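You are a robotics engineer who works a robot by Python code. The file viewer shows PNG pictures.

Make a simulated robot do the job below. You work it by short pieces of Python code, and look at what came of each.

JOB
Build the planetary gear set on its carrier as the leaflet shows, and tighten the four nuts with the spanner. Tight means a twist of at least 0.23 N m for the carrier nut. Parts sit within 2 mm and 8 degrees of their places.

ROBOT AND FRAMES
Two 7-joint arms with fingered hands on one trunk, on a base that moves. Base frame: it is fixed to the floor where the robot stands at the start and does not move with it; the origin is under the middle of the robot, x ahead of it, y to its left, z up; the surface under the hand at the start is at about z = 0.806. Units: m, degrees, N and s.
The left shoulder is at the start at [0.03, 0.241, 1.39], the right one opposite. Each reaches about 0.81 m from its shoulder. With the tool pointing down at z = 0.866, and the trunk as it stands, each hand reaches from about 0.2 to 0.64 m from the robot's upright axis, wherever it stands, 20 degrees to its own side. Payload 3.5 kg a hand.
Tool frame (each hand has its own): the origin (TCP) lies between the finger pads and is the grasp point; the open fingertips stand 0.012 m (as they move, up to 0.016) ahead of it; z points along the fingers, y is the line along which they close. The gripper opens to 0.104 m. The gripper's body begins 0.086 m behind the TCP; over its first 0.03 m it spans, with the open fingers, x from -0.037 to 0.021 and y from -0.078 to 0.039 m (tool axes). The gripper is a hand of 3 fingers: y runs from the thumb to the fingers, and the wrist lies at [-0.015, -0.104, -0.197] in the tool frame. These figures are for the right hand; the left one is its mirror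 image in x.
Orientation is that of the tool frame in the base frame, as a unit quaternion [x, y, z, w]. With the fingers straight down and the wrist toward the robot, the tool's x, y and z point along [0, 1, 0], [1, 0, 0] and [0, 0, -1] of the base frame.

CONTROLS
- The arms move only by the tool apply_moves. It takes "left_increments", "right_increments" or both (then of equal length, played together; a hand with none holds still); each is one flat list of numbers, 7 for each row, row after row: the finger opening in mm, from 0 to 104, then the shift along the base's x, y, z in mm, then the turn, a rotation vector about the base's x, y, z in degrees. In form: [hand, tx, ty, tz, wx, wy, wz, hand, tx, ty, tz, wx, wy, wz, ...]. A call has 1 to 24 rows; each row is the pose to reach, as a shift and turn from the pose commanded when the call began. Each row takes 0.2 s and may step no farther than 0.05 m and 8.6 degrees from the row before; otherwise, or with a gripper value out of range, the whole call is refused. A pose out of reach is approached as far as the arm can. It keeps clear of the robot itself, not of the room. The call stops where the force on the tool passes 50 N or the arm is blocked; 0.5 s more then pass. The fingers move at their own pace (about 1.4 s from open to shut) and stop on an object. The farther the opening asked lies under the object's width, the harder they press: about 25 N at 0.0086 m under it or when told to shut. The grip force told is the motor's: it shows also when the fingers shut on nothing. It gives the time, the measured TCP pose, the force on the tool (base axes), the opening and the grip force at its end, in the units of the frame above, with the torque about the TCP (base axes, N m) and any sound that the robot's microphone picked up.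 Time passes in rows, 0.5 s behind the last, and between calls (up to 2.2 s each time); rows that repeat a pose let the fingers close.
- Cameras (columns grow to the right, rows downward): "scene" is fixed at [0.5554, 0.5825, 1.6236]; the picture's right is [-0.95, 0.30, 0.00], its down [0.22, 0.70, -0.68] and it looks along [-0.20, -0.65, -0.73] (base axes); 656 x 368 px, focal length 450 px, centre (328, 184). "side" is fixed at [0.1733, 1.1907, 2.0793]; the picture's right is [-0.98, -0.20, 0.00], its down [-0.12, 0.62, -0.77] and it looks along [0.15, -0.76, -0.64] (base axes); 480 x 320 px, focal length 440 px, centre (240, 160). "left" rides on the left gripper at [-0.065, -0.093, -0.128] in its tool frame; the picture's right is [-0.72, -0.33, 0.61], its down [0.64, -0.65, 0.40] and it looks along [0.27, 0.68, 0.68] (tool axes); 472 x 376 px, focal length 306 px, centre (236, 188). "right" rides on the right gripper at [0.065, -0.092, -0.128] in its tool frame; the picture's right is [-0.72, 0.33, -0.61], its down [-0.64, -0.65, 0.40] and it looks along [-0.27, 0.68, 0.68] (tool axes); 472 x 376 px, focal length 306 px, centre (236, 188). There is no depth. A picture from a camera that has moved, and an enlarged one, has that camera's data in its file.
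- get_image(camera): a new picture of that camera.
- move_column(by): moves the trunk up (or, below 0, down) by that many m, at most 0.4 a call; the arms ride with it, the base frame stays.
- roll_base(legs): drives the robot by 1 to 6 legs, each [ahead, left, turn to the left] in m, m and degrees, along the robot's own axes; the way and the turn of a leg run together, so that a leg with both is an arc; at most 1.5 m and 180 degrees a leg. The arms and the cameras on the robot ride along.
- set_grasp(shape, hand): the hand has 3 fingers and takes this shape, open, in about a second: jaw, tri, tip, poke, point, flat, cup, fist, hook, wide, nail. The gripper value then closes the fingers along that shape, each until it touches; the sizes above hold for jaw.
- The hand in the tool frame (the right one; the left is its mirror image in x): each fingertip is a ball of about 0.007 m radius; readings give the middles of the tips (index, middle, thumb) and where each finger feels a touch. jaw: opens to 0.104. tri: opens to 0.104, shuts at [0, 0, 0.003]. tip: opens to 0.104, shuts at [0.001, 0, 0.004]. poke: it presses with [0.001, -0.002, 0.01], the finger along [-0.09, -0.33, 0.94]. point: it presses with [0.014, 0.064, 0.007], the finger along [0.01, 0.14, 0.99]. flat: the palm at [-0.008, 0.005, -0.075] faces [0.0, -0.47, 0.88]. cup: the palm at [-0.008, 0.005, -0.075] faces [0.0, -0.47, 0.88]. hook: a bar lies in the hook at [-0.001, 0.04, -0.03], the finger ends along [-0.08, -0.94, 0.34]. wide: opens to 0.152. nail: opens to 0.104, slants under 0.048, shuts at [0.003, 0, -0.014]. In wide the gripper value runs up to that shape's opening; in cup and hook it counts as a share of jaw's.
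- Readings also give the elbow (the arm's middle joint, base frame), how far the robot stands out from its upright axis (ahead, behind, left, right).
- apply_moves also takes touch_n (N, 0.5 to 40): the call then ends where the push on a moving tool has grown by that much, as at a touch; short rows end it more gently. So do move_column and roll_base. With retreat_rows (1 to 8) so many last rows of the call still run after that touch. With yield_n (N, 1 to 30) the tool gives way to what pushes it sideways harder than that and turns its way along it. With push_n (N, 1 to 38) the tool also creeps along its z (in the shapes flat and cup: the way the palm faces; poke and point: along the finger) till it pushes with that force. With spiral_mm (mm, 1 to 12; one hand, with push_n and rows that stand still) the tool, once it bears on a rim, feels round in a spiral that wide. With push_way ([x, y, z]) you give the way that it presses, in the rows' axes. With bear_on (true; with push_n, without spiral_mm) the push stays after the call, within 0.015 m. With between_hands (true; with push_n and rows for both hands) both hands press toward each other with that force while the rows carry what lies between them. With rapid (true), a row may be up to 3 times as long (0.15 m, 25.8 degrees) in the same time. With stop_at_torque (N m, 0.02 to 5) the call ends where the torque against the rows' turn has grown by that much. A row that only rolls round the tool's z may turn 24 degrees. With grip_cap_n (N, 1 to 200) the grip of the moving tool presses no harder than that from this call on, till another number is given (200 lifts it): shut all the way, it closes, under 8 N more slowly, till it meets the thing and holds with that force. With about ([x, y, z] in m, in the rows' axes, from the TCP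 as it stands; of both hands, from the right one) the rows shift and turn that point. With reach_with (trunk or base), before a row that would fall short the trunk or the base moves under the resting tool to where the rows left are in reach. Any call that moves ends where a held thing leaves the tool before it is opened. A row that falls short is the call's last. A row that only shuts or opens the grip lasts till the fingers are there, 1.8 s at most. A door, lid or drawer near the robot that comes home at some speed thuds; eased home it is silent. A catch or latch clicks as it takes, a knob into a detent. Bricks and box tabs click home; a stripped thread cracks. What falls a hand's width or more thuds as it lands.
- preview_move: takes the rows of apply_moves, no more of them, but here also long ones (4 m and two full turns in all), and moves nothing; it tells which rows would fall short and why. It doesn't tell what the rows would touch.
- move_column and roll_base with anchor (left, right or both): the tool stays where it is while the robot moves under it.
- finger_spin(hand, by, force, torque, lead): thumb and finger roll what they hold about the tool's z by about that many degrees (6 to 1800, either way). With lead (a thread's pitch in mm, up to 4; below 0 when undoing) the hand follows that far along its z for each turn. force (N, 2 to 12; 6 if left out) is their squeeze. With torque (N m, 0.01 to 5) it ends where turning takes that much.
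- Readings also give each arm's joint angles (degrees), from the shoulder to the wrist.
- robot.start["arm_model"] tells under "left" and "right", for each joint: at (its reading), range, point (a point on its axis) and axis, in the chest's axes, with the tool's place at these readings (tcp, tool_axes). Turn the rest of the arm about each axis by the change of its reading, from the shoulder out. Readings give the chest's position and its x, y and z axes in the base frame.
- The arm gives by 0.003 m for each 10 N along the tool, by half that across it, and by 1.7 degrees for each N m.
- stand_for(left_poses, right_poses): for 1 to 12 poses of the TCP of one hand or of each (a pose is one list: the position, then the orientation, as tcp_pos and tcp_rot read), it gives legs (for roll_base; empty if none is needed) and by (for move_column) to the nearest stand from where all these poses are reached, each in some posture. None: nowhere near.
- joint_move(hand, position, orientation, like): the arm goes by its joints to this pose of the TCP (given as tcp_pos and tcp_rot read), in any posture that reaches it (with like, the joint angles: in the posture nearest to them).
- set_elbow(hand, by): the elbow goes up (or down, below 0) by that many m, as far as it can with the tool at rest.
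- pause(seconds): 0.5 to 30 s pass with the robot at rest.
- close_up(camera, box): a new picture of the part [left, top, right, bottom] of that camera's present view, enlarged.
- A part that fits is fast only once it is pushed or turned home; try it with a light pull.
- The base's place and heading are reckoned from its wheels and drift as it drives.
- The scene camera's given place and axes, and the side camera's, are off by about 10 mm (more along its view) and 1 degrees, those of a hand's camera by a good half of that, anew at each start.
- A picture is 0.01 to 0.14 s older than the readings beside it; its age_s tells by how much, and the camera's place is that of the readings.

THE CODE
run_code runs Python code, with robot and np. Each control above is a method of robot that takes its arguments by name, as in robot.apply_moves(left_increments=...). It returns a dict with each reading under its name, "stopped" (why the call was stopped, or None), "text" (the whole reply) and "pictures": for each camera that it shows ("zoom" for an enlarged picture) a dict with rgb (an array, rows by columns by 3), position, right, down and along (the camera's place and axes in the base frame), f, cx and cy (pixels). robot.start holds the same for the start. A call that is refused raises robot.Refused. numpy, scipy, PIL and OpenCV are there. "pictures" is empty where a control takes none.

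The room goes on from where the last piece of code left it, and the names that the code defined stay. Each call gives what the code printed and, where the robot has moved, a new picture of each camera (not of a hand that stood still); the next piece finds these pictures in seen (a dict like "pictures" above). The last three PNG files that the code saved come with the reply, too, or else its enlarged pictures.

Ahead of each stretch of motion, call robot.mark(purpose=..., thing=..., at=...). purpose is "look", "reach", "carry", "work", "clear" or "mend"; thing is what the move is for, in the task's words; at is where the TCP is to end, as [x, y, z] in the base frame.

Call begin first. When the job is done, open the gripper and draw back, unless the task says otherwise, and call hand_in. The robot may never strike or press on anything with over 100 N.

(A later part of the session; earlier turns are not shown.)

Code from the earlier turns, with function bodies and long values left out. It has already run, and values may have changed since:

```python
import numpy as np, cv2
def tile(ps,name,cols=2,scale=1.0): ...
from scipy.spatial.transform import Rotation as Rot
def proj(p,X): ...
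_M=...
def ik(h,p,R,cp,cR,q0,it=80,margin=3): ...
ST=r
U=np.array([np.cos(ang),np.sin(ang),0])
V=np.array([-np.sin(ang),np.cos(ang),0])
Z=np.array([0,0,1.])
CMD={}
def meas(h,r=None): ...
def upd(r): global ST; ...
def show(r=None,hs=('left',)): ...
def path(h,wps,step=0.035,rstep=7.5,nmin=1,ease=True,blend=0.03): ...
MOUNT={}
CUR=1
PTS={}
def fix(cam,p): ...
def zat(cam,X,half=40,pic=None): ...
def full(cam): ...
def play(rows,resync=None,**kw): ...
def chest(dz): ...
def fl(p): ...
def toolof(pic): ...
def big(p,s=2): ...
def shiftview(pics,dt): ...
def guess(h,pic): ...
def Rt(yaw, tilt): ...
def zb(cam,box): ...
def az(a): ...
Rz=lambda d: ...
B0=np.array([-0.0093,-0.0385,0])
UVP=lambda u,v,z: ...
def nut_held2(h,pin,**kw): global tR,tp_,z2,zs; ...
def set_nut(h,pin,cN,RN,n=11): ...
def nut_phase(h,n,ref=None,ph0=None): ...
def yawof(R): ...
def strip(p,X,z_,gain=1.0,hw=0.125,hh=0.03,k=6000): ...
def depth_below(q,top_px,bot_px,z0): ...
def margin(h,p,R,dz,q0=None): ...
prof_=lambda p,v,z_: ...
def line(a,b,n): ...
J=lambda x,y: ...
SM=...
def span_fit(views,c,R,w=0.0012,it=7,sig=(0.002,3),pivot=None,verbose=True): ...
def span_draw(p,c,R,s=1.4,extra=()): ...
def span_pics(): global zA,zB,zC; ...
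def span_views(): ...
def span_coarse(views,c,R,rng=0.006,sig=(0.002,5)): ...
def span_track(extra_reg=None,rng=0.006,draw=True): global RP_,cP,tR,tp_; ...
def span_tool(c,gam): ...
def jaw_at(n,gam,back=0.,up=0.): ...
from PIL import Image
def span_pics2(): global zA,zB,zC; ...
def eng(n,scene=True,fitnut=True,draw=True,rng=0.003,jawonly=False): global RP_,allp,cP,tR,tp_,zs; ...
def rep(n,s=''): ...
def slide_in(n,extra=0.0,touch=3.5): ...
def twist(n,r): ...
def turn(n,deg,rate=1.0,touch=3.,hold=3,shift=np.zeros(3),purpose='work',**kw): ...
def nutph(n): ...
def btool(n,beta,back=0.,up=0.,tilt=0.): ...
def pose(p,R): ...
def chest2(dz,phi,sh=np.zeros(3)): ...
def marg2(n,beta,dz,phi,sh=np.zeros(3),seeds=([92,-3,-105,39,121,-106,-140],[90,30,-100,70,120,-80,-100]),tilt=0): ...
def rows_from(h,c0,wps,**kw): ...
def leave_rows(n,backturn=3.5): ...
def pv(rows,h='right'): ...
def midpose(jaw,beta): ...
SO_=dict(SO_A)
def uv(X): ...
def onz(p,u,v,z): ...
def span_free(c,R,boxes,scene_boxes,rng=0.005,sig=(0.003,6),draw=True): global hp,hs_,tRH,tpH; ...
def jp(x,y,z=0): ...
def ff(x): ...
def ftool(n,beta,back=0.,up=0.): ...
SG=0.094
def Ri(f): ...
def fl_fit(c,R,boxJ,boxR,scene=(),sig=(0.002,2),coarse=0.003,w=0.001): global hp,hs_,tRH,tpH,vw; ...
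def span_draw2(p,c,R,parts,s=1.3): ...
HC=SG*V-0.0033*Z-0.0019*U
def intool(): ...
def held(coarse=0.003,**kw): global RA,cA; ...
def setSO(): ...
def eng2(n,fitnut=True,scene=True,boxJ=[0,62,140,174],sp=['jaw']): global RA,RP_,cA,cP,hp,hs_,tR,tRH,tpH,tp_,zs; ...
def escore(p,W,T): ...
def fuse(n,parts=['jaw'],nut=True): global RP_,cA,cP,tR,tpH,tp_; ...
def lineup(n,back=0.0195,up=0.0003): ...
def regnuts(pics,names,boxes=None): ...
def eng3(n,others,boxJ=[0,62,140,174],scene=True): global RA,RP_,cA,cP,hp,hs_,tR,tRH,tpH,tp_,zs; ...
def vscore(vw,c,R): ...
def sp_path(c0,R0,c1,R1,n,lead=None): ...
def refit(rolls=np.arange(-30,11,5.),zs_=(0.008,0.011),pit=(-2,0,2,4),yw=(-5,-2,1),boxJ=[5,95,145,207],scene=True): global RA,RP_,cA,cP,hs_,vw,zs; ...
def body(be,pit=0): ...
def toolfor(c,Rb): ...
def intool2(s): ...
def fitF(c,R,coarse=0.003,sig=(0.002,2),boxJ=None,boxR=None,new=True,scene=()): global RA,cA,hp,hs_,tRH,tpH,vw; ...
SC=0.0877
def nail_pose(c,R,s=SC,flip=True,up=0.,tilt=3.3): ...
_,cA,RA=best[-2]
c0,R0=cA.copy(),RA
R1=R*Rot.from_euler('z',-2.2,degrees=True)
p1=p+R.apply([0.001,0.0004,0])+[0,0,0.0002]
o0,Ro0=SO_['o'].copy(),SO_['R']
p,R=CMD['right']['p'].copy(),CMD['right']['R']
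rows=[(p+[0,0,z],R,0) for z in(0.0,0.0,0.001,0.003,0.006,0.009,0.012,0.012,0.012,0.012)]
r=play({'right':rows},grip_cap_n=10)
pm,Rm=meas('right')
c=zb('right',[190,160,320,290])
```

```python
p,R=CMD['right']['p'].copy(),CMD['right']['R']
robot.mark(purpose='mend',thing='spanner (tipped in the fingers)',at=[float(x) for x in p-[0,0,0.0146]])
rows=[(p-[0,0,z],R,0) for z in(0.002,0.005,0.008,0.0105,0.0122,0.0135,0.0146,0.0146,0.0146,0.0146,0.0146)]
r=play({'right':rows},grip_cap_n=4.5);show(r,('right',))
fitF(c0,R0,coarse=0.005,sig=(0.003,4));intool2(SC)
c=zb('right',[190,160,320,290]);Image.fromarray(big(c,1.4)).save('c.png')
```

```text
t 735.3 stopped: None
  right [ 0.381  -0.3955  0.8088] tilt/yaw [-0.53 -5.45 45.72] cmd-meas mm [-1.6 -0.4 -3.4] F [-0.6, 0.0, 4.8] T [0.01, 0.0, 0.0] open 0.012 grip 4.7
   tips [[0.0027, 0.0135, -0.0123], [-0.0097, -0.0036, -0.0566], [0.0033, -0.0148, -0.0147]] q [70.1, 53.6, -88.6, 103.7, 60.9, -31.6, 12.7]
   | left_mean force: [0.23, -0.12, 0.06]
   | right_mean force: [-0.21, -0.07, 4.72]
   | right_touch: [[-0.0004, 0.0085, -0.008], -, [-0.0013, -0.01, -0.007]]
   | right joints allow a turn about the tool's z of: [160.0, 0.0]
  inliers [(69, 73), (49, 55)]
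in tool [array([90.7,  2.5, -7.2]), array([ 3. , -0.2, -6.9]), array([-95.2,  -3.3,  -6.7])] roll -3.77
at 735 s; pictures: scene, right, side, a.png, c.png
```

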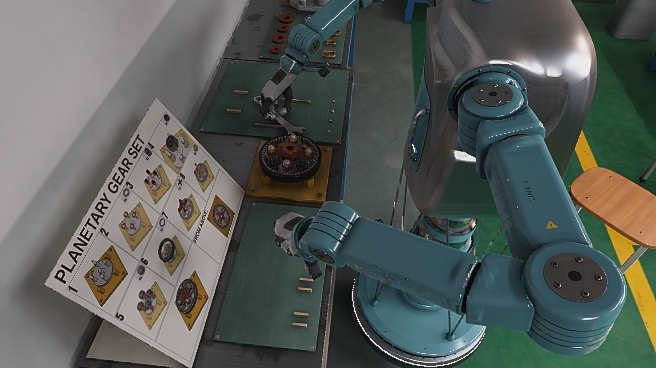

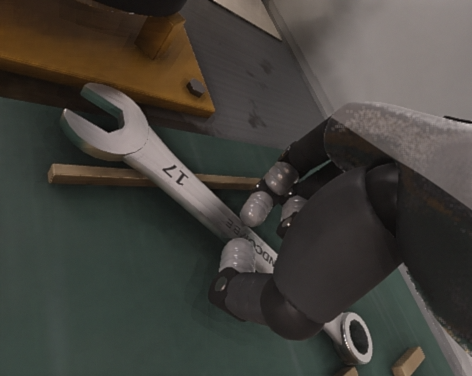

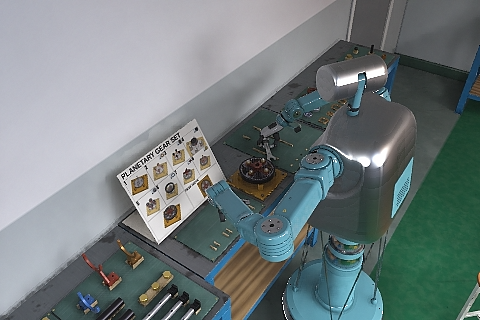

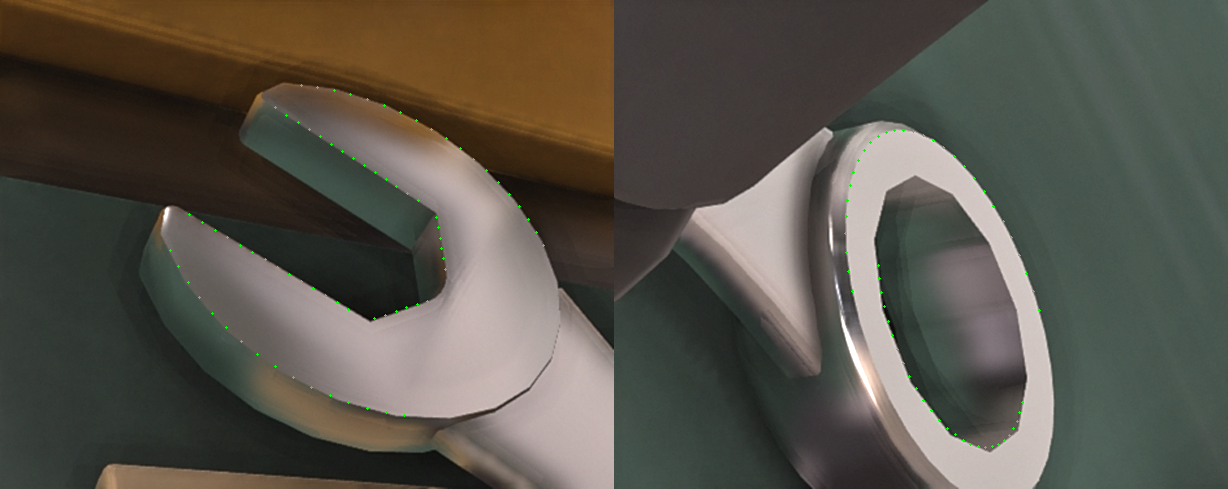

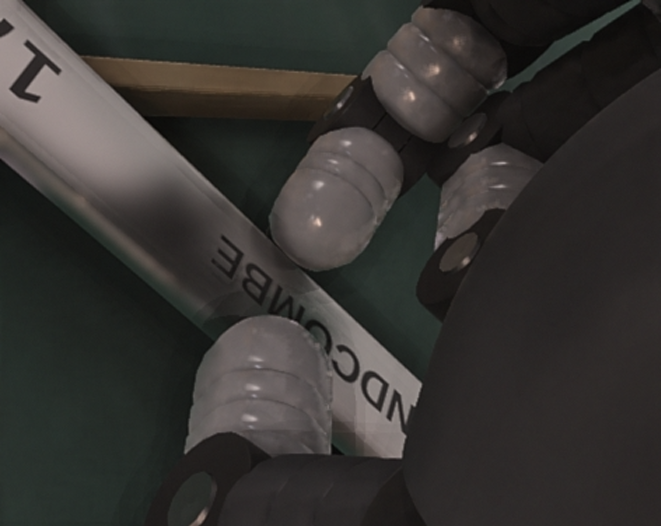

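```python
p,R=CMD['right']['p'].copy(),CMD['right']['R']
c0,R0=cA.copy(),RA
p1=p+[0.0005,0.0003,0.0003]
robot.mark(purpose='mend',thing='spanner (regrip with the nails under its edges)',at=[float(x) for x in p1])
r=play({'right':[(p1,R,19),(p1,R,19),(p1,R,19)]},grip_cap_n=4.5);show(r,('right',))
fitF(c0,R0,coarse=0.005,sig=(0.003,4));intool2(SC)
```

```text
t 737.3 stopped: None
  right [ 0.3788 -0.3958  0.8059] tilt/yaw [-0.51 -5.57 45.72] cmd-meas mm [ 1.1  0.2 -0.2] F [0.6, -0.3, 0.3] T [0.01, 0.01, 0.04] open 0.0189 grip 0.0
   tips [[0.0024, 0.0167, -0.0126], [-0.0092, -0.0043, -0.048], [0.0021, -0.019, -0.0142]] q [69.7, 53.4, -88.5, 103.5, 60.5, -31.4, 12.7]
   | left_mean force: [-0.07, -0.01, 0.01]
   | right_mean force: [0.35, 0.03, -0.11]
   | right joints allow a turn about the tool's z of: [160.0, 0.0]
  inliers [(71, 75), (49, 54)]
in tool [array([ 90.4,   2.3, -10.2]), array([  2.8,  -0.2, -10. ]), array([-95.5,  -3. ,  -9.7])] roll -3.65
at 737 s; pictures: scene, right, side, a.png
```

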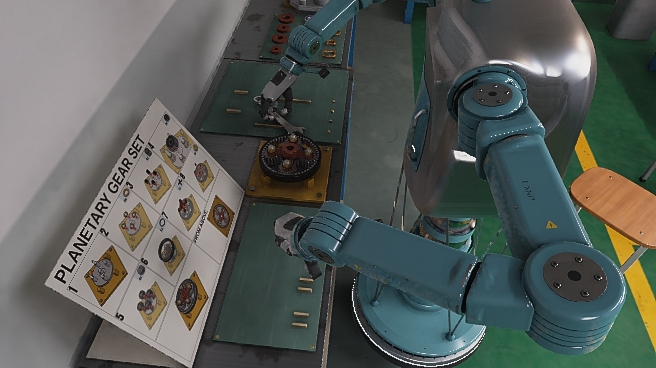

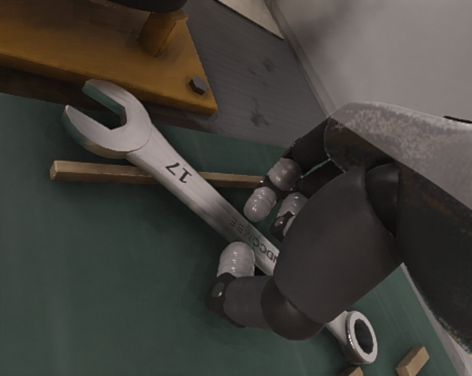

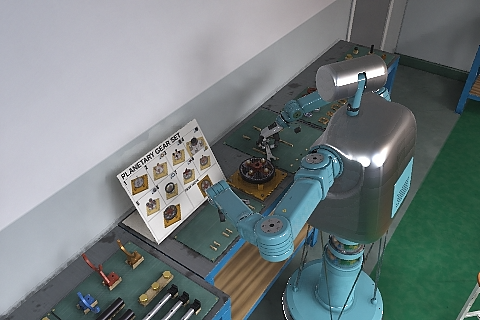

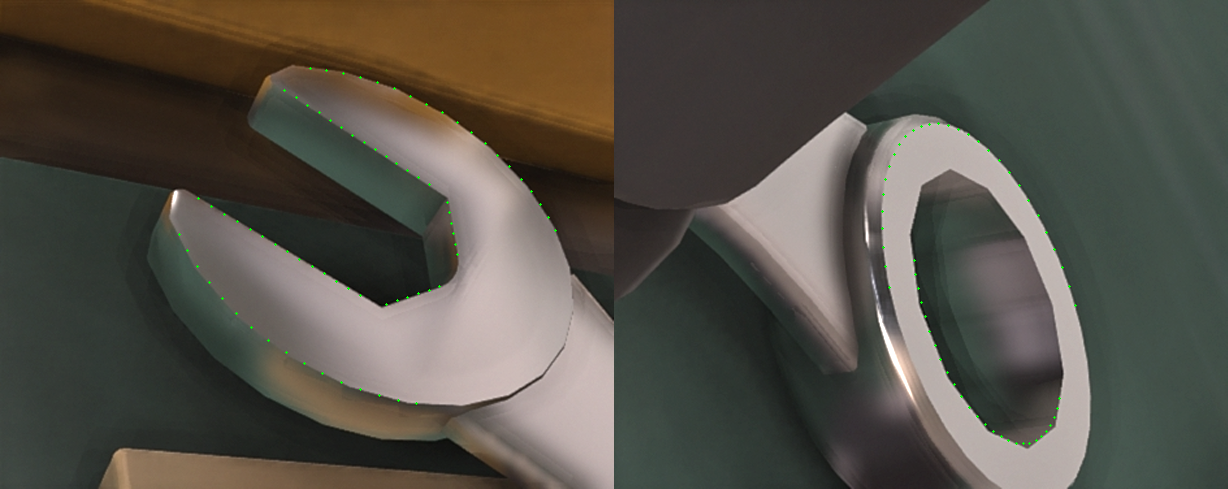

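```python
p,R=CMD['right']['p'].copy(),CMD['right']['R']
c0,R0=cA.copy(),RA;setSO();o0,Ro0=SO_['o'].copy(),SO_['R']
robot.mark(purpose='reach',thing='spanner',at=[float(x) for x in p])
r=play({'right':[(p,R,0)]*5},grip_cap_n=4.5);show(r,('right',))
fitF(c0,R0,coarse=0.003,sig=(0.003,4));g_=intool2(SC)
if abs(g_[2]+9.6)<1 and r['right_finger_force']>3.5:
    robot.mark(purpose='carry',thing='spanner',at=[float(x) for x in p+[0,0,0.014]])
    rows=[(p+[0,0,z],R,0) for z in(0.001,0.002,0.003,0.005,0.008,0.011,0.014,0.014,0.014,0.014)]
    r=play({'right':rows});show(r,('right',))
    pm,Rm=meas('right');fitF(pm+Rm.apply(o0),Rm*Ro0,coarse=0.005,sig=(0.003,4));intool2(SC)
c=zb('right',[190,160,320,290]);Image.fromarray(big(c,1.4)).save('c.png')
```

```text
t 738.9 stopped: None
  right [ 0.3789 -0.396   0.8063] tilt/yaw [-0.51 -5.57 45.72] cmd-meas mm [ 1.   0.4 -0.6] F [0.4, -0.4, 1.3] T [0.01, 0.0, 0.01] open 0.0125 grip 4.7
   tips [[0.0026, 0.0134, -0.0139], [-0.008, -0.0032, -0.056], [0.0032, -0.0156, -0.0151]] q [69.7, 53.4, -88.5, 103.5, 60.7, -31.4, 12.7]
   | left_mean force: [0.04, -0.08, -0.24]
   | right_mean force: [0.29, -0.37, 0.88]
   | right_touch: [[0.002, 0.0078, -0.0103], -, [0.0031, -0.0089, -0.0121]]
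   | right joints allow a turn about the tool's z of: [160.0, 0.0]
  inliers [(69, 74), (49, 56)]
in tool [array([90.8,  2.3, -9.7]), array([ 3.2, -0.2, -9.5]), array([-95.1,  -3. ,  -9.2])] roll -3.68
t 741.0 stopped: None
  right [ 0.3802 -0.3957  0.8205] tilt/yaw [-0.55 -5.34 45.72] cmd-meas mm [-0.3  0.1 -0.8] F [0.6, 0.5, -0.4] T [-0.02, -0.03, -0.01] open 0.0121 grip 4.1
   tips [[0.0026, 0.0134, -0.0139], [-0.008, -0.0032, -0.056], [0.0032, -0.0156, -0.0151]] q [70.9, 54.4, -87.9, 105.2, 61.6, -33.0, 12.8]
   | left_mean force: [0.29, 0.06, 0.25]
   | right_mean force: [0.1, -0.17, -1.4]
   | right_touch: [[0.0, 0.0084, -0.0077], -, [0.0034, -0.0102, -0.0104]]
   | right joints allow a turn about the tool's z of: [160.0, 0.0]
  inliers [(27, 36), (18, 30)]
in tool [array([90.9,  2.6, -0.6]), array([ 3.6, -0.7, -8. ]), array([-94.3,  -4.3, -16.3])] roll -0.92
at 741 s; pictures: scene, right, side, a.png, c.png
```

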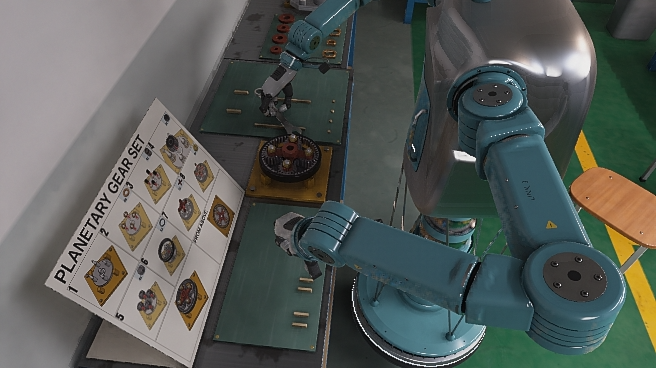

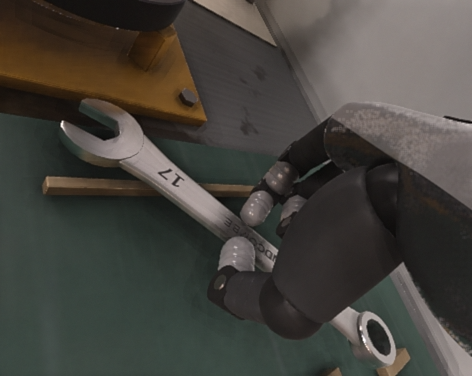

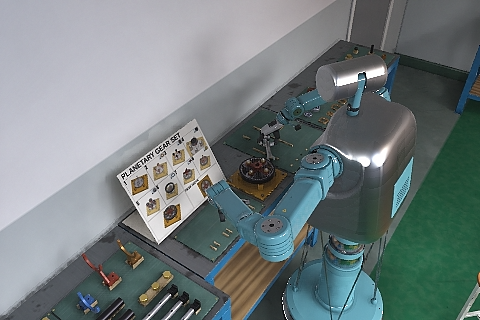

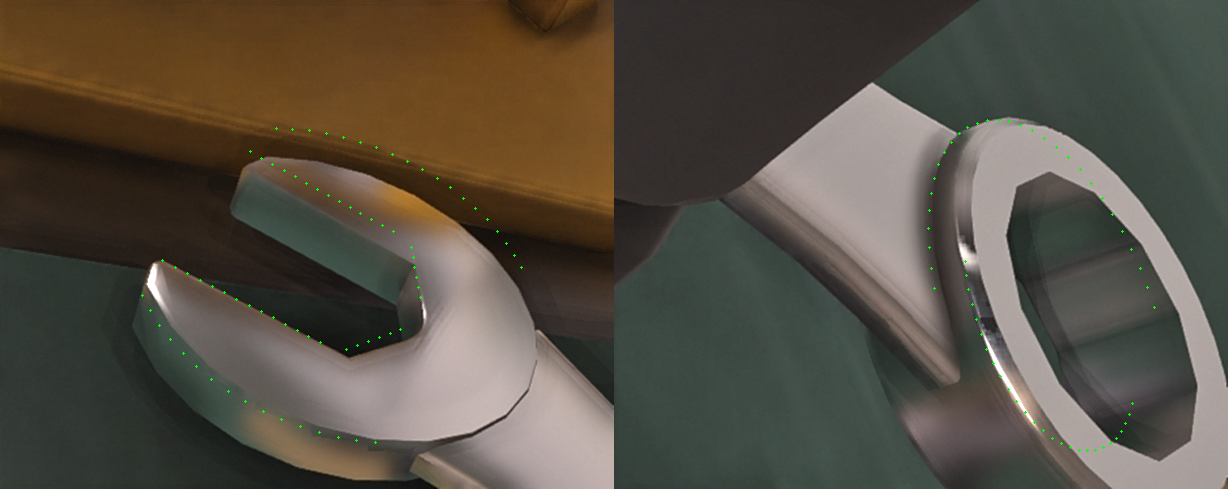

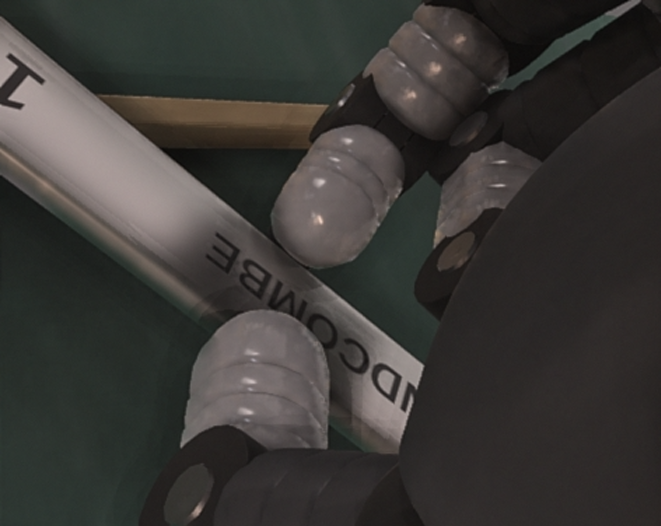

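```python
import linecache
print(fitF.__code__.co_filename, turn.__code__.co_filename, slide_in.__code__.co_filename, jaw_at.__code__.co_filename, sp_path.__code__.co_filename)
ks=[k for k in linecache.cache if k[:5]==fitF.__code__.co_filename[:5]]
print(len(ks),ks[:3],ks[-3:])
```

```text
code264 code190 code189 code182 code253
96 ['code2', 'code20', 'code21'] ['code282', 'code283', 'code284']
at 741 s; pictures: none, as the robot has not moved
```

```python
def Rkey(psi,down=0.):
    z=az(psi)*np.cos(np.radians(down))-Z*np.sin(np.radians(down));x=az(psi-90);y=np.cross(z,x)
    return Rot.from_matrix(np.c_[x,y,z])
rs=np.random.RandomState(0);RG=_M['right']['rng']
def margin2(h,p,R,dz,db=(0,0,0),N=14):
    c_,cr=chest(dz);Q=Rz(db[2]);c_=B0+Q.apply(c_-B0)+db[0]*U+db[1]*V;cr=Q.as_matrix()@cr if not isinstance(cr,Rot) else Q*cr
    out=[]
    seeds=[[50,20,-60,100,a,b,c] for a in(-120,-40,40,120) for b in(-60,60) for c in(-100,0,100)]
    for s in seeds:
        q,e,el=ik(h,np.array(p),R.as_matrix(),c_,cr,s,it=60,margin=1);m=np.min(np.minimum(q-_M[h]['rng'][:,0],_M[h]['rng'][:,1]-q))
        if e<0.001: out.append((m,q,el))
    out.sort(key=lambda x:-x[0]);return out
for n,bs,s in(('D',(343.5,318,293),0.095),('B',(323.4,298,273),0.115),('C',(275,250,226),0.095)):
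    for b in bs:
        p=np.r_[PTS[n][:2],0.8716]+s*az(b);o=margin2('right',p,Rkey(b+90-360),-0.21)
        print(n,b,uv(p),[(round(m),q.round().astype(int).tolist()) for m,q,el in o[:2]],len(o))
```

```text
D 343.5 [ 0.5202 -0.0495  0.8716] [(47, [73, 45, -95, 97, -73, 23, -46]), (47, [60, 44, -76, 97, -85, 33, -42])] 21
D 318 [ 0.4998 -0.086   0.8716] [(26, [78, 51, -109, 118, 8, -27, -113]), (26, [78, 51, -109, 118, 8, -27, -114])] 23
D 293 [ 0.4663 -0.1099  0.8716] [(14, [43, 47, -78, 130, -4, -63, -112]), (14, [43, 47, -78, 130, -4, -63, -112])] 12
B 323.4 [ 0.5665 -0.046   0.8716] [(38, [49, 37, -63, 99, -126, 37, -1]), (38, [50, 38, -63, 99, -126, 36, -1])] 23
B 298 [ 0.5281 -0.079   0.8716] [(27, [57, 42, -85, 117, 5, -54, -113]), (27, [60, 42, -87, 117, 5, -53, -111])] 12
B 273 [ 0.4802 -0.0923  0.8716] [(21, [30, 25, -65, 123, -17, -85, -115]), (21, [31, 26, -65, 123, -17, -85, -114])] 14
C 275 [ 0.3924 -0.0721  0.8716] [(12, [11, 21, -64, 132, -34, -87, -124]), (12, [12, 21, -65, 132, -34, -87, -123])] 18
C 250 [ 0.3516 -0.0668  0.8716] [(19, [-6, -4, -59, 120, -65, -91, -121]), (18, [-8, -5, -58, 120, -66, -89, -122])] 19
C 226 [ 0.3181 -0.0458  0.8716] [(2, [-8, -21, -57, 101, -81, -102, -104]), (1, [-8, -22, -57, 101, -81, -102, -104])] 12
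at 741 s; pictures: none, as the robot has not moved
```

```python
qn=np.array(ST['right_joint angles'])
def track(poses,q0,dz=-0.21,db=(0,0,0)):
    c_,cr=chest(dz);Q=Rz(db[2]);c_=B0+Q.apply(c_-B0)+db[0]*U+db[1]*V;cr=Q.as_matrix()@cr
    q=np.array(q0,float);out=[]
    for p,R in poses:
        q,e,P=ik('right',np.array(p),R.as_matrix(),c_,cr,q,it=45,margin=1);m=np.min(np.minimum(q-RG[:,0],RG[:,1]-q));out.append((round(e*1e3,1),round(m),q.round().astype(int).tolist(),uv(P[3]).round(2).tolist(),uv(P[5]).round(2).tolist()))
    return out
print('now',[uv(cA+RA.apply(HC+(s-SG)*V)) for s in(0,SC,0.186)],yawof(RA)+90)
for b in(280,295,310):
    X=UVP(0.49,-0.195,0.83);poses=[(X+[0,0,0.04],Rt(y,0)) for y in np.linspace(45,b-90,6)]+[(X,Rkey(b+90,73))]
    pD=np.r_[PTS['D'][:2],0.8716]+0.115*az(343.5)
    poses+=[(X+(pD-X)*f+[0,0,0.03*np.sin(np.pi*f)],Rkey(b+90+(343.5-b)*f,73*(1-f))) for f in(0.25,0.5,0.75,1)]
    print(b)
    for o in track(poses,qn): print('  ',o)
```

```text
now [array([ 0.4372, -0.1038,  0.8235]), array([ 0.4971, -0.1677,  0.828 ]), array([ 0.5643, -0.2393,  0.833 ])] -46.614802355093616
280
   (np.float64(0.0), 33, [69, 58, -76, 111, 67, -49, 9], [0.23, -0.48, 1.1], [0.43, -0.28, 1.07])
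   (np.float64(0.0), 46, [66, 53, -68, 98, 93, -59, -39], [0.25, -0.46, 1.08], [0.48, -0.3, 1.07])
   (np.float64(0.0), 37, [69, 44, -65, 83, 104, -78, -72], [0.28, -0.43, 1.07], [0.53, -0.29, 1.07])
   (np.float64(0.0), 23, [78, 35, -77, 68, 111, -92, -100], [0.32, -0.39, 1.1], [0.57, -0.26, 1.07])
   (np.float64(0.0), 12, [86, 25, -90, 58, 113, -103, -127], [0.35, -0.34, 1.12], [0.59, -0.21, 1.07])
   (np.float64(0.0), 7, [91, 19, -100, 58, 109, -108, -150], [0.36, -0.31, 1.14], [0.59, -0.16, 1.07])
   (np.float64(0.0), 24, [86, 30, -97, 81, 95, -91, -140], [0.34, -0.37, 1.12], [0.53, -0.17, 1.05])
   (np.float64(0.0), 31, [90, 36, -97, 100, 82, -81, -141], [0.33, -0.39, 1.14], [0.47, -0.16, 1.08])
   (np.float64(0.0), 22, [90, 43, -99, 110, 71, -64, -150], [0.31, -0.42, 1.14], [0.43, -0.18, 1.08])
   (np.float64(0.0), 7, [96, 45, -115, 109, 71, -32, -165], [0.3, -0.43, 1.16], [0.43, -0.21, 1.04])
   (np.float64(221.4), 1, [52, 43, -65, 95, 91, -39, -171], [0.25, -0.42, 1.01], [0.45, -0.24, 0.97])
295
   (np.float64(0.0), 33, [69, 58, -76, 111, 67, -49, 9], [0.23, -0.48, 1.1], [0.43, -0.28, 1.07])
   (np.float64(0.0), 47, [66, 52, -67, 97, 95, -60, -43], [0.25, -0.46, 1.08], [0.48, -0.3, 1.07])
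   (np.float64(0.0), 34, [71, 42, -67, 80, 106, -81, -78], [0.29, -0.42, 1.08], [0.54, -0.29, 1.07])
   (np.float64(0.0), 19, [81, 32, -81, 65, 112, -96, -109], [0.33, -0.37, 1.1], [0.58, -0.25, 1.07])
   (np.float64(0.0), 9, [88, 22, -95, 57, 112, -106, -137], [0.36, -0.33, 1.13], [0.6, -0.19, 1.07])
   (np.float64(0.0), 6, [93, 17, -105, 61, 105, -109, -161], [0.37, -0.3, 1.14], [0.58, -0.14, 1.07])
   (np.float64(0.0), 20, [88, 30, -100, 82, 93, -92, -152], [0.34, -0.36, 1.13], [0.52, -0.16, 1.05])
   (np.float64(0.0), 19, [91, 37, -98, 100, 83, -80, -153], [0.33, -0.4, 1.14], [0.47, -0.17, 1.08])
   (np.float64(0.0), 11, [91, 43, -100, 109, 75, -62, -161], [0.31, -0.43, 1.15], [0.44, -0.19, 1.08])
   (np.float64(9.6), 1, [102, 43, -122, 107, 80, -27, -171], [0.31, -0.43, 1.18], [0.44, -0.22, 1.04])
   (np.float64(221.4), 1, [52, 43, -65, 95, 91, -39, -171], [0.25, -0.42, 1.01], [0.45, -0.24, 0.97])
310
   (np.float64(0.0), 33, [69, 58, -76, 111, 67, -49, 9], [0.23, -0.48, 1.1], [0.43, -0.28, 1.07])
   (np.float64(0.0), 49, [67, 51, -67, 95, 97, -62, -47], [0.26, -0.46, 1.08], [0.49, -0.3, 1.07])
   (np.float64(0.0), 31, [73, 40, -69, 77, 107, -84, -84], [0.3, -0.41, 1.08], [0.55, -0.28, 1.07])
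   (np.float64(0.0), 16, [83, 29, -85, 61, 113, -99, -117], [0.34, -0.36, 1.11], [0.59, -0.23, 1.07])
   (np.float64(0.0), 7, [90, 20, -99, 57, 110, -108, -146], [0.36, -0.31, 1.13], [0.59, -0.17, 1.07])
   (np.float64(0.0), 2, [95, 17, -108, 67, 101, -108, -170], [0.37, -0.3, 1.15], [0.56, -0.12, 1.07])
   (np.float64(0.0), 8, [90, 29, -103, 85, 90, -92, -164], [0.34, -0.36, 1.13], [0.51, -0.16, 1.05])
   (np.float64(0.0), 7, [92, 38, -100, 100, 83, -79, -165], [0.33, -0.4, 1.15], [0.47, -0.17, 1.08])
   (np.float64(2.3), 1, [92, 44, -101, 107, 79, -61, -171], [0.31, -0.43, 1.15], [0.45, -0.2, 1.08])
   (np.float64(56.8), 1, [101, 43, -121, 105, 88, -27, -171], [0.31, -0.43, 1.18], [0.45, -0.22, 1.04])
   (np.float64(221.4), 1, [52, 43, -65, 95, 91, -39, -171], [0.25, -0.42, 1.01], [0.45, -0.24, 0.97])
at 741 s; pictures: none, as the robot has not moved
```

```python
def vscore(vw,c,R): return sum(escore(z,c+R.apply(np.array([a for k in pp for a,b in SM[k]])),R.apply(np.array([b for k in pp for a,b in SM[k]]))) for z,pp in vw)
def search(vw,c0,R0,s,rolls,pits,yaws,keep=8,rng=0.003):
    Xg=c0+R0.apply(HC+(s-SG)*V);C=[]
    for ro in rolls:
        for pi in pits:
            for yw in yaws:
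                R=R0*Rot.from_rotvec(np.radians(yw)*Z)*Rot.from_rotvec(np.radians(pi)*U)*Rot.from_rotvec(np.radians(ro)*V);c=Xg-R.apply(HC+(s-SG)*V);C.append((vscore(vw,c,R),len(C),c,R))
    C.sort(key=lambda x:-x[0]);best=None
    for sc,_,c,R in C[:keep]:
        c,R=span_coarse(vw,c,R,rng=rng,sig=(0.002,1));c,R=span_fit(vw,c,R,w=0.0012,sig=(0.002,4),verbose=False);sc=vscore(vw,c,R)
        if best is None or sc>best[0]: best=(sc,c,R)
    print('score',round(best[0],2));return best[1:]
hp=full('right');hs_=[hp,zb('right',[30,80,160,184]),zb('right',[320,300,410,372])]
for e in hs_[1:]:
    for k in('position','right','down','along'): e[k]=hp[k]
shiftview(hs_,guess('right',hp)-toolof(hp)[0]);tpH,tRH=toolof(hp)
zs=zat('scene',cA+RA.apply(0.01*V),26)
vw=[(hs_[1],['jawF','headF']),(hs_[2],['ringF']),(zs,['jawF','headF'])]
cA,RA=search(vw,tpH+tRH.apply(o0+[0,0,0.001]),tRH*Ro0,SC,(-8,-4,0,4),np.arange(3,13,1.),(-3,-1.5,0,1.5,3));intool2(SC)
tile([span_draw2(z,cA,RA,pp,1.3) for z,pp in vw],'a.png',cols=2)
print([uv(cA+RA.apply(HC+(s-SG)*V)) for s in(0,0.04,SC,0.186)],yawof(RA)+90)
```

```text
score 9.37
in tool [array([90.2,  4.8,  3.9]), array([ 3.5, -0.3, -7.8]), array([-93.8,  -6.1, -20.9])] roll -6.56
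[array([ 0.4394, -0.1024,  0.8192]), array([ 0.4659, -0.1321,  0.8232]), array([ 0.4974, -0.1675,  0.8279]), array([ 0.5625, -0.2405,  0.8375])] -48.44686176895408
at 741 s; pictures: a.png
```

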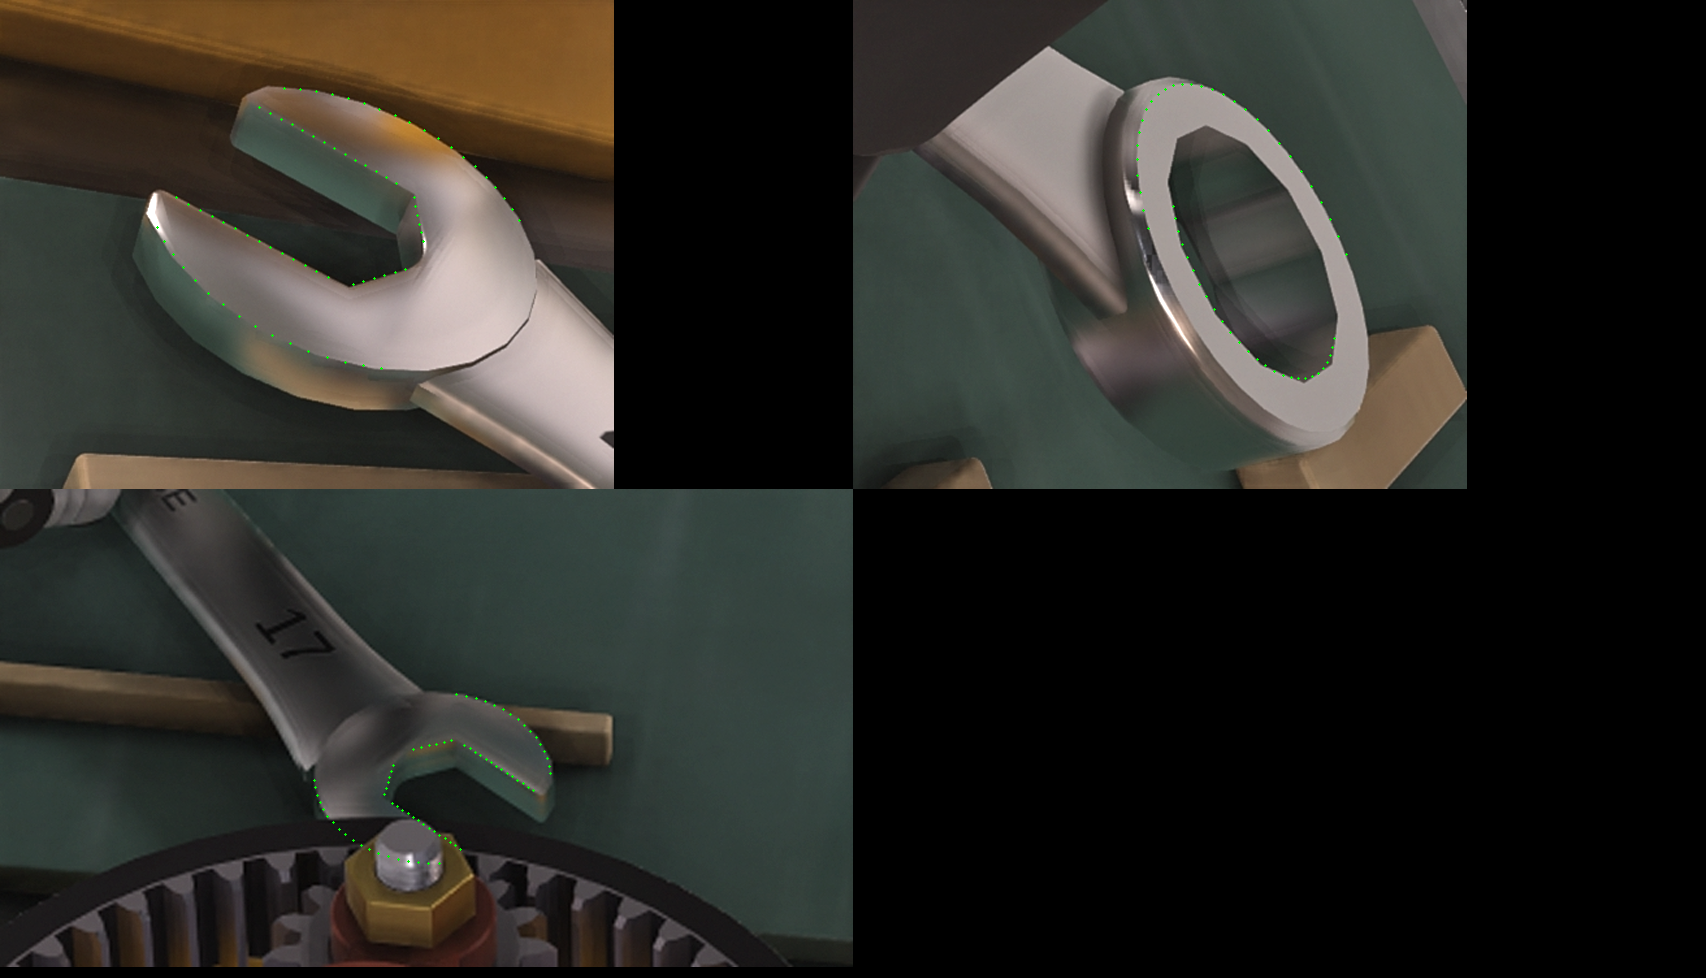

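```python
setSO();CMD['right'].update(p=tpH.copy(),R=tRH)
p,R=tpH.copy(),tRH;X0=cA+RA.apply(HC+(SC-SG)*V);b0=yawof(RA)+90+360;X1=UVP(0.487,-0.193,X0[2]+0.001)
rows=[]
N=11;w=np.ones(N);w[0]=0.4;w[1]=0.8;w[-1]=0.4;w[-2]=0.8
for f in np.cumsum(w)/w.sum():
    Q=Rz((272-b0)*f);rows.append((X0+(X1-X0)*f+Q.apply(p-X0),Q*R,0))
p1,R1,_=rows[-1];dz=X1[2]-0.8160
rows+=[(p1-[0,0,dz*f],R1,0) for f in(0.2,0.45,0.7,0.88,1,1)]+[(p1-[0,0,dz],R1,30)]*2
print(pv(rows))
robot.mark(purpose='mend',thing='spanner across the sticks',at=fl(rows[-1][0]))
r=play({'right':rows});show(r,('right',))
Rb=body(272);cb=UVP(0.487,-0.193,0.8161)-Rb.apply(HC+(SC-SG)*V)
fitF(cb,Rb,coarse=0.006,sig=(0.003,4));intool2(SC)
print([uv(cA+RA.apply(HC+(s-SG)*V)) for s in(0,0.04,SC,0.186)],yawof(RA)+90)
```

```text
every row is in reach
right fingertips at the last pose, as now bent (base frame): [[0.37, -0.417, 0.823], [0.348, -0.422, 0.863], [0.343, -0.408, 0.821]]
t 745.9 stopped: None
  right [ 0.3588 -0.4158  0.8076] tilt/yaw [-0.53 -5.06  6.33] cmd-meas mm [-1.1  0.2  0.5] F [0.5, 0.3, -0.1] T [0.01, -0.02, 0.02] open 0.0302 grip 0.1
   tips [[0.0019, 0.0221, -0.0128], [-0.0076, -0.0029, -0.048], [0.002, -0.0243, -0.0153]] q [55.0, 52.9, -75.8, 117.6, 19.3, -62.1, 69.6]
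   | left_mean force: [-0.07, 0.04, -0.08]
   | right_mean force: [-0.4, -0.03, 1.11]
   | right joints allow a turn about the tool's z of: [120.0, -40.0]
  inliers [(59, 75), (41, 44)]
in tool [array([90.5,  5.3, -6.7]), array([ 3.1, -0.5, -9.2]), array([-95. ,  -6.9, -12.1])] roll -2.88
[array([ 0.4838, -0.106 ,  0.8176]), array([ 0.4856, -0.1459,  0.8175]), array([ 0.4876, -0.1936,  0.8173]), array([ 0.4918, -0.2918,  0.8169])] -87.54926198819027
at 746 s; pictures: scene, right, side, a.png
```

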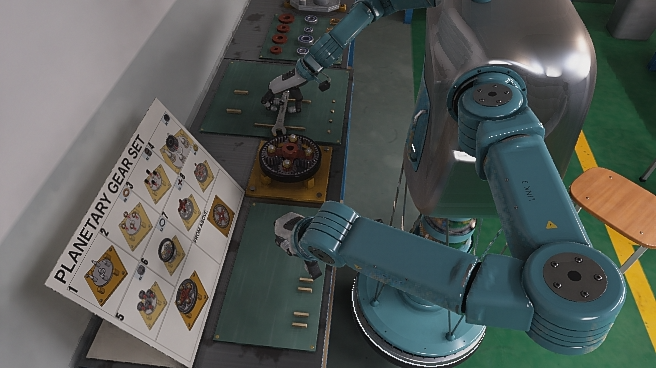

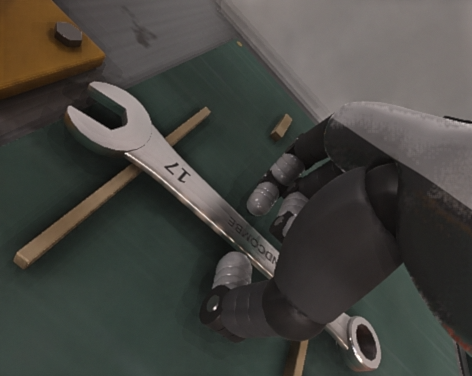

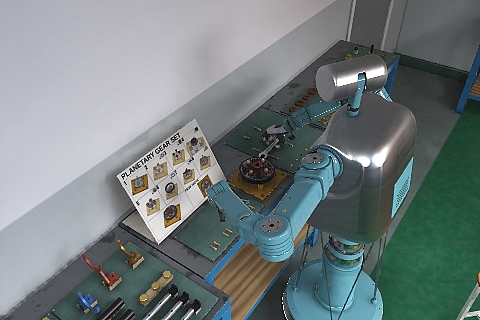

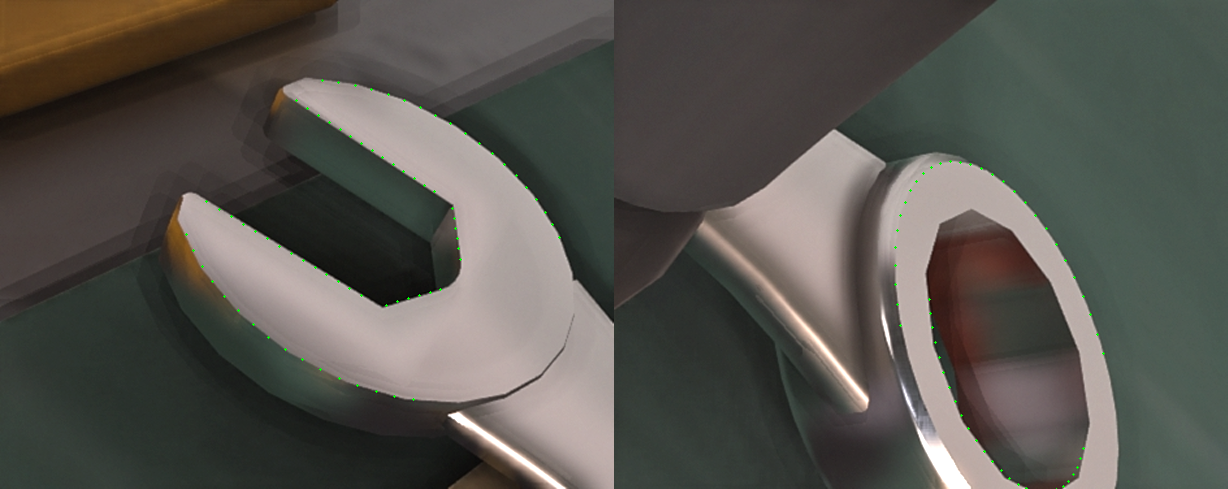

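```python
cS,RS=cA.copy(),RA;bS=yawof(RS)+90+360;SK=0.100
XK=cS+RS.apply(HC+(SK-SG)*V);XK[2]=0.8166
PC=np.array([0,-0.0005,0.003])
def keypose(X,psi,down): R=Rkey(psi,down);return np.array(X)-R.apply(PC),R
CMD['right'].update(p=tpH.copy(),R=tRH)
p,R=CMD['right']['p'].copy(),CMD['right']['R']
pf,Rf=keypose(XK+[0,0,0.016],bS+90-360,80)
robot.mark(purpose='clear',thing='spanner',at=fl(p+[0,0,0.05]))
rows=path('right',[(p+[0,0,0.02],None,34),(p+[0,0,0.05],Rt(25,0),40)],step=0.02)
print(len(rows),pv(rows))
c0=rows[-1]
def rows_to(c0):
    out=[];N=21;w=np.ones(N);w[0]=0.5;w[-1]=0.3;w[-2]=0.7
    for f in np.cumsum(w)/w.sum():
        y=25+(bS-90-25)*f;tl=-10*np.clip((f-0.35)/0.55,0,1);k=np.clip((f-0.6)/0.4,0,1);k=k*k*(3-2*k)
        pp=c0[0]+(pf-c0[0])*np.array([f,f,k]);out.append((pp,Rt(y,tl),28))
    return out
r2=rows_to(c0);print(np.degrees((r2[-1][1]*Rf.inv()).magnitude()),max(np.degrees((a[1]*b[1].inv()).magnitude()) for a,b in zip(r2[1:],r2)))
print(pv([rows[-1]]+r2))
for o in track([(a,b) for a,b,_ in r2[::4]],ST['right_joint angles']): print(o)
```

```text
5 every row is in reach
right fingertips at the last pose, as now bent (base frame): [[0.38, -0.413, 0.871], [0.355, -0.424, 0.905], [0.334, -0.414, 0.872]]
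2.6058236173798266e-14 8.127965074072362
every row is in reach
right fingertips at the last pose, as now bent (base frame): [[0.329, -0.417, 0.844], [0.35, -0.414, 0.883], [0.371, -0.433, 0.854]]
(np.float64(0.0), 28, [64, 57, -73, 116, 49, -55, 35], [0.23, -0.48, 1.08], [0.41, -0.26, 1.06])
(np.float64(0.0), 40, [65, 56, -70, 104, 83, -51, -21], [0.24, -0.47, 1.08], [0.45, -0.3, 1.06])
(np.float64(0.0), 43, [66, 47, -65, 88, 100, -72, -63], [0.27, -0.44, 1.07], [0.51, -0.3, 1.06])
(np.float64(0.0), 28, [76, 38, -76, 76, 105, -87, -92], [0.31, -0.4, 1.09], [0.55, -0.26, 1.06])
(np.float64(0.0), 22, [83, 32, -89, 71, 104, -93, -119], [0.33, -0.37, 1.11], [0.56, -0.22, 1.05])
(np.float64(0.0), 19, [86, 28, -96, 72, 101, -96, -139], [0.34, -0.36, 1.12], [0.56, -0.19, 1.05])
at 746 s; pictures: scene, side
```

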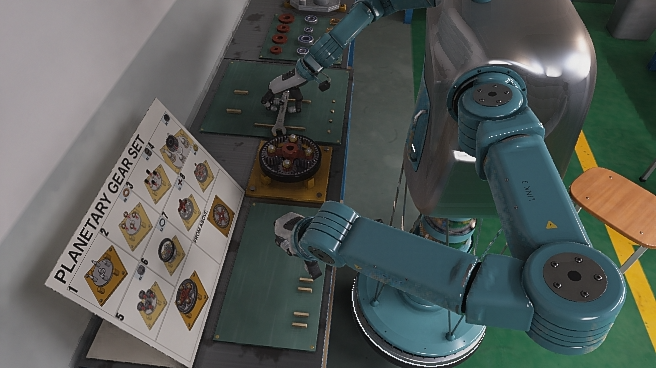

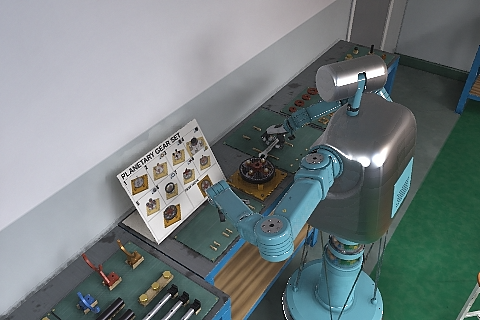

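```python
r=play({'right':rows},grip_cap_n=200);print(r['stopped'])
robot.mark(purpose='reach',thing='spanner',at=fl(keypose(XK,bS+90-360,80)[0]))
r=upd(robot.set_grasp(shape='tri',hand='right'));CMD['right']['g']=104
r=play({'right':r2+[r2[-1]]});show(r,('right',))
def abox(c,R,parts,pad=14):
    pp,Rr=meas('right');t,Rc=MOUNT['right'];Rw=Rr.as_matrix()@Rc
    q=fix('right',dict(position=pp+Rr.apply(t),right=Rw[:,0],down=Rw[:,1],along=Rw[:,2],f=306.5,cx=236,cy=188,epoch=CUR))
    x=proj(q,c+R.apply(np.array([a for n in parts for a,b in SM[n]])));lo,hi=x.min(0)-pad,x.max(0)+pad;m=(lo+hi)/2;hw=max((hi-lo)[0],(hi-lo)[1]*472/376,79)/2;hh=hw*376/472
    m=np.clip(m,[hw,hh],[472-hw,376-hh]);return [int(round(m[0]-hw)),int(round(m[1]-hh)),int(round(m[0]+hw)),int(round(m[1]+hh))]
def views(c,R,J=('jaw','head'),G=('ring',),others=()):
    global hp,hs_,tpH,tRH,vw
    hp=full('right');hs_=[hp,zb('right',abox(c,R,J)),zb('right',abox(c,R,G))]
    for e in hs_[1:]:
        for k in('position','right','down','along'): e[k]=hp[k]
    shiftview(hs_,guess('right',hp)-toolof(hp)[0])
    if others: regnuts(hs_,list(others))
    tpH,tRH=toolof(hp);vw=[(hs_[1],list(J)),(hs_[2],list(G))]
def fitN(c,R,coarse=0.003,sig=(0.002,2),scene=False,**kw):
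    global cA,RA,vw
    views(c,R,**kw);c,R=span_coarse(vw,c,R,rng=coarse,sig=(sig[0],0.7))
    cA,RA=span_fit(vw,c,R,w=0.001,sig=sig)
    dr=list(vw)
    if scene: dr.append((zat('scene',cA+RA.apply(0.005*V),22),['jawF','headF']))
    tile([span_draw2(z,cA,RA,pp,1.3) for z,pp in dr],'a.png',cols=2)
fitN(cS,RS);intool2(SK)
print([uv(cA+RA.apply(HC+(s-SG)*V)) for s in(0,0.04,SK,0.186)],yawof(RA)+90)
```

```text
None
t 753.0 stopped: None
  right [ 0.3516 -0.4238  0.8346] tilt/yaw [   4.09    8.88 -177.54] cmd-meas mm [ 1.  -0.3  0.9] F [-0.1, 0.5, -0.5] T [-0.02, -0.01, 0.03] open 0.0277 grip 0.0
   tips [[0.0094, 0.0215, 0.0036], [-0.0094, 0.0209, 0.0039], [0.0001, -0.0219, 0.0028]] q [82.2, 28.6, -88.0, 72.6, 96.2, -100.5, -137.4]
   | right joints allow a turn about the tool's z of: [280.0, -60.0]
  inliers [(33, 49), (46, 56)]
in tool [array([-100.4,    3.2,   18.6]), array([-0.4,  3.4, 19.7]), array([85.6,  3.7, 20.7])] roll -10.81
[array([ 0.4821, -0.1057,  0.8166]), array([ 0.4837, -0.1457,  0.8163]), array([ 0.4859, -0.2056,  0.8157]), array([ 0.4892, -0.2916,  0.8149])] -87.82548791065781
at 753 s; pictures: scene, right, side, a.png
```

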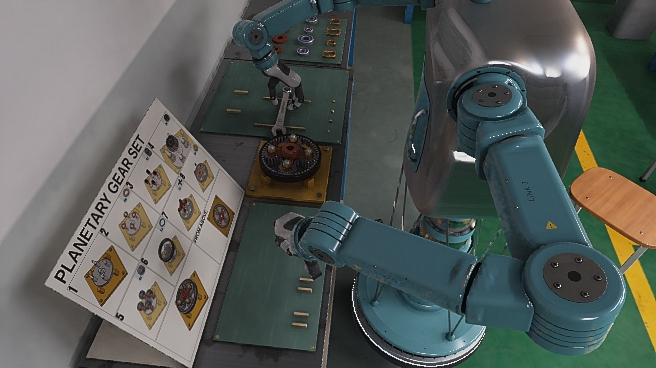

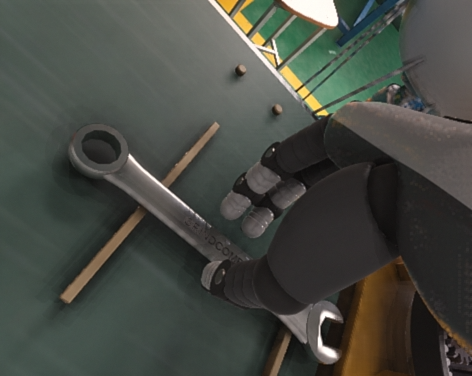

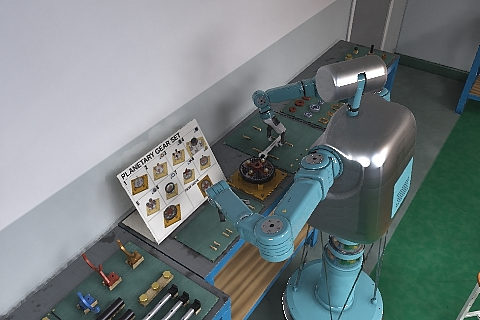

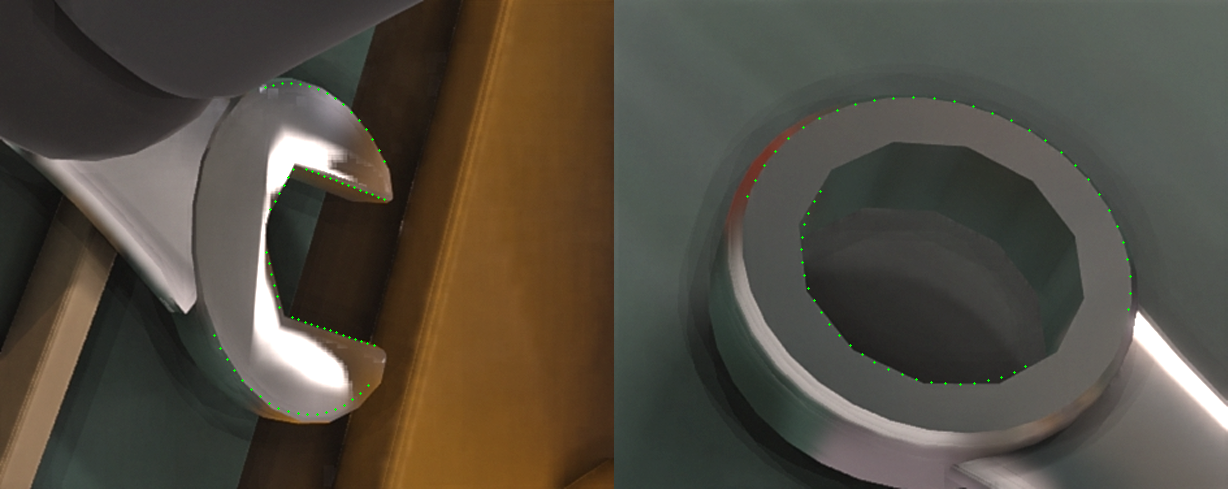

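```python
cS,RS=cA.copy(),RA
CMD['right'].update(p=tpH.copy(),R=tRH);print(tpH)
Rf=Rkey(2.3,80);p1=tpH.copy();p1[2]=0.8200;p1=p1-0.0003*U
robot.mark(purpose='reach',thing='spanner',at=fl(p1))
rows=[(tpH+(p1-tpH)*f,Rf,g) for f,g in((0.25,28),(0.55,28),(0.8,24),(0.95,24),(1,24),(1,24),(1,24))]
r=play({'right':rows},touch_n=3);show(r,('right',))
fitN(cS,RS);intool2(SK);print(tpH)
print([uv(cA+RA.apply(HC+(s-SG)*V)) for s in(0,0.04,SK,0.186)],yawof(RA)+90)
b=zat('scene',XK,20);Image.fromarray(big(b,1.4)).save('b.png');c=zb('right',[170,160,310,300]);Image.fromarray(big(c,1.4)).save('c.png')
```

```text
[ 0.3515 -0.4237  0.8357]
t 755.1 stopped: stopped in row 7 (right hand): the force on the tool changed by as much as was asked; the commanded pose now lies on the row's line, as far along as the tool got
  right [ 0.3523 -0.4231  0.8208] tilt/yaw [   4.31    9.42 -177.44] cmd-meas mm [0. 0. 0.] F [0.6, -0.7, 2.5] T [0.02, 0.04, -0.02] open 0.024 grip 0.1
   tips [[0.0093, 0.019, 0.004], [-0.0088, 0.0189, 0.0038], [-0.0003, -0.0199, 0.0029]] q [80.8, 28.4, -88.2, 71.9, 94.9, -99.0, -138.0]
   | left_mean force: [0.27, -0.52, -0.23]
   | right_mean force: [0.51, 0.0, 2.63]
   | right_touch: [[0.0052, 0.0208, 0.0125], -, -]
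   | right joints allow a turn about the tool's z of: [240.0, -60.0]
   | stopped in row 7 (right hand): the force on the tool changed by as much as was asked; the commanded pose now lies on the row's line, as far along as the tool got
  inliers [(39, 52), (47, 57)]
in tool [array([-100.7,    0.3,    4.9]), array([-0.7,  1.2,  5.7]), array([85.3,  2. ,  6.3])] roll -10.7
[ 0.3519 -0.4234  0.822 ]
[array([ 0.4828, -0.1049,  0.817 ]), array([ 0.484 , -0.1449,  0.8167]), array([ 0.4859, -0.2049,  0.8162]), array([ 0.4886, -0.2908,  0.8156])] -88.18152338142201
at 755 s; pictures: scene, right, side, a.png, b.png, c.png
```

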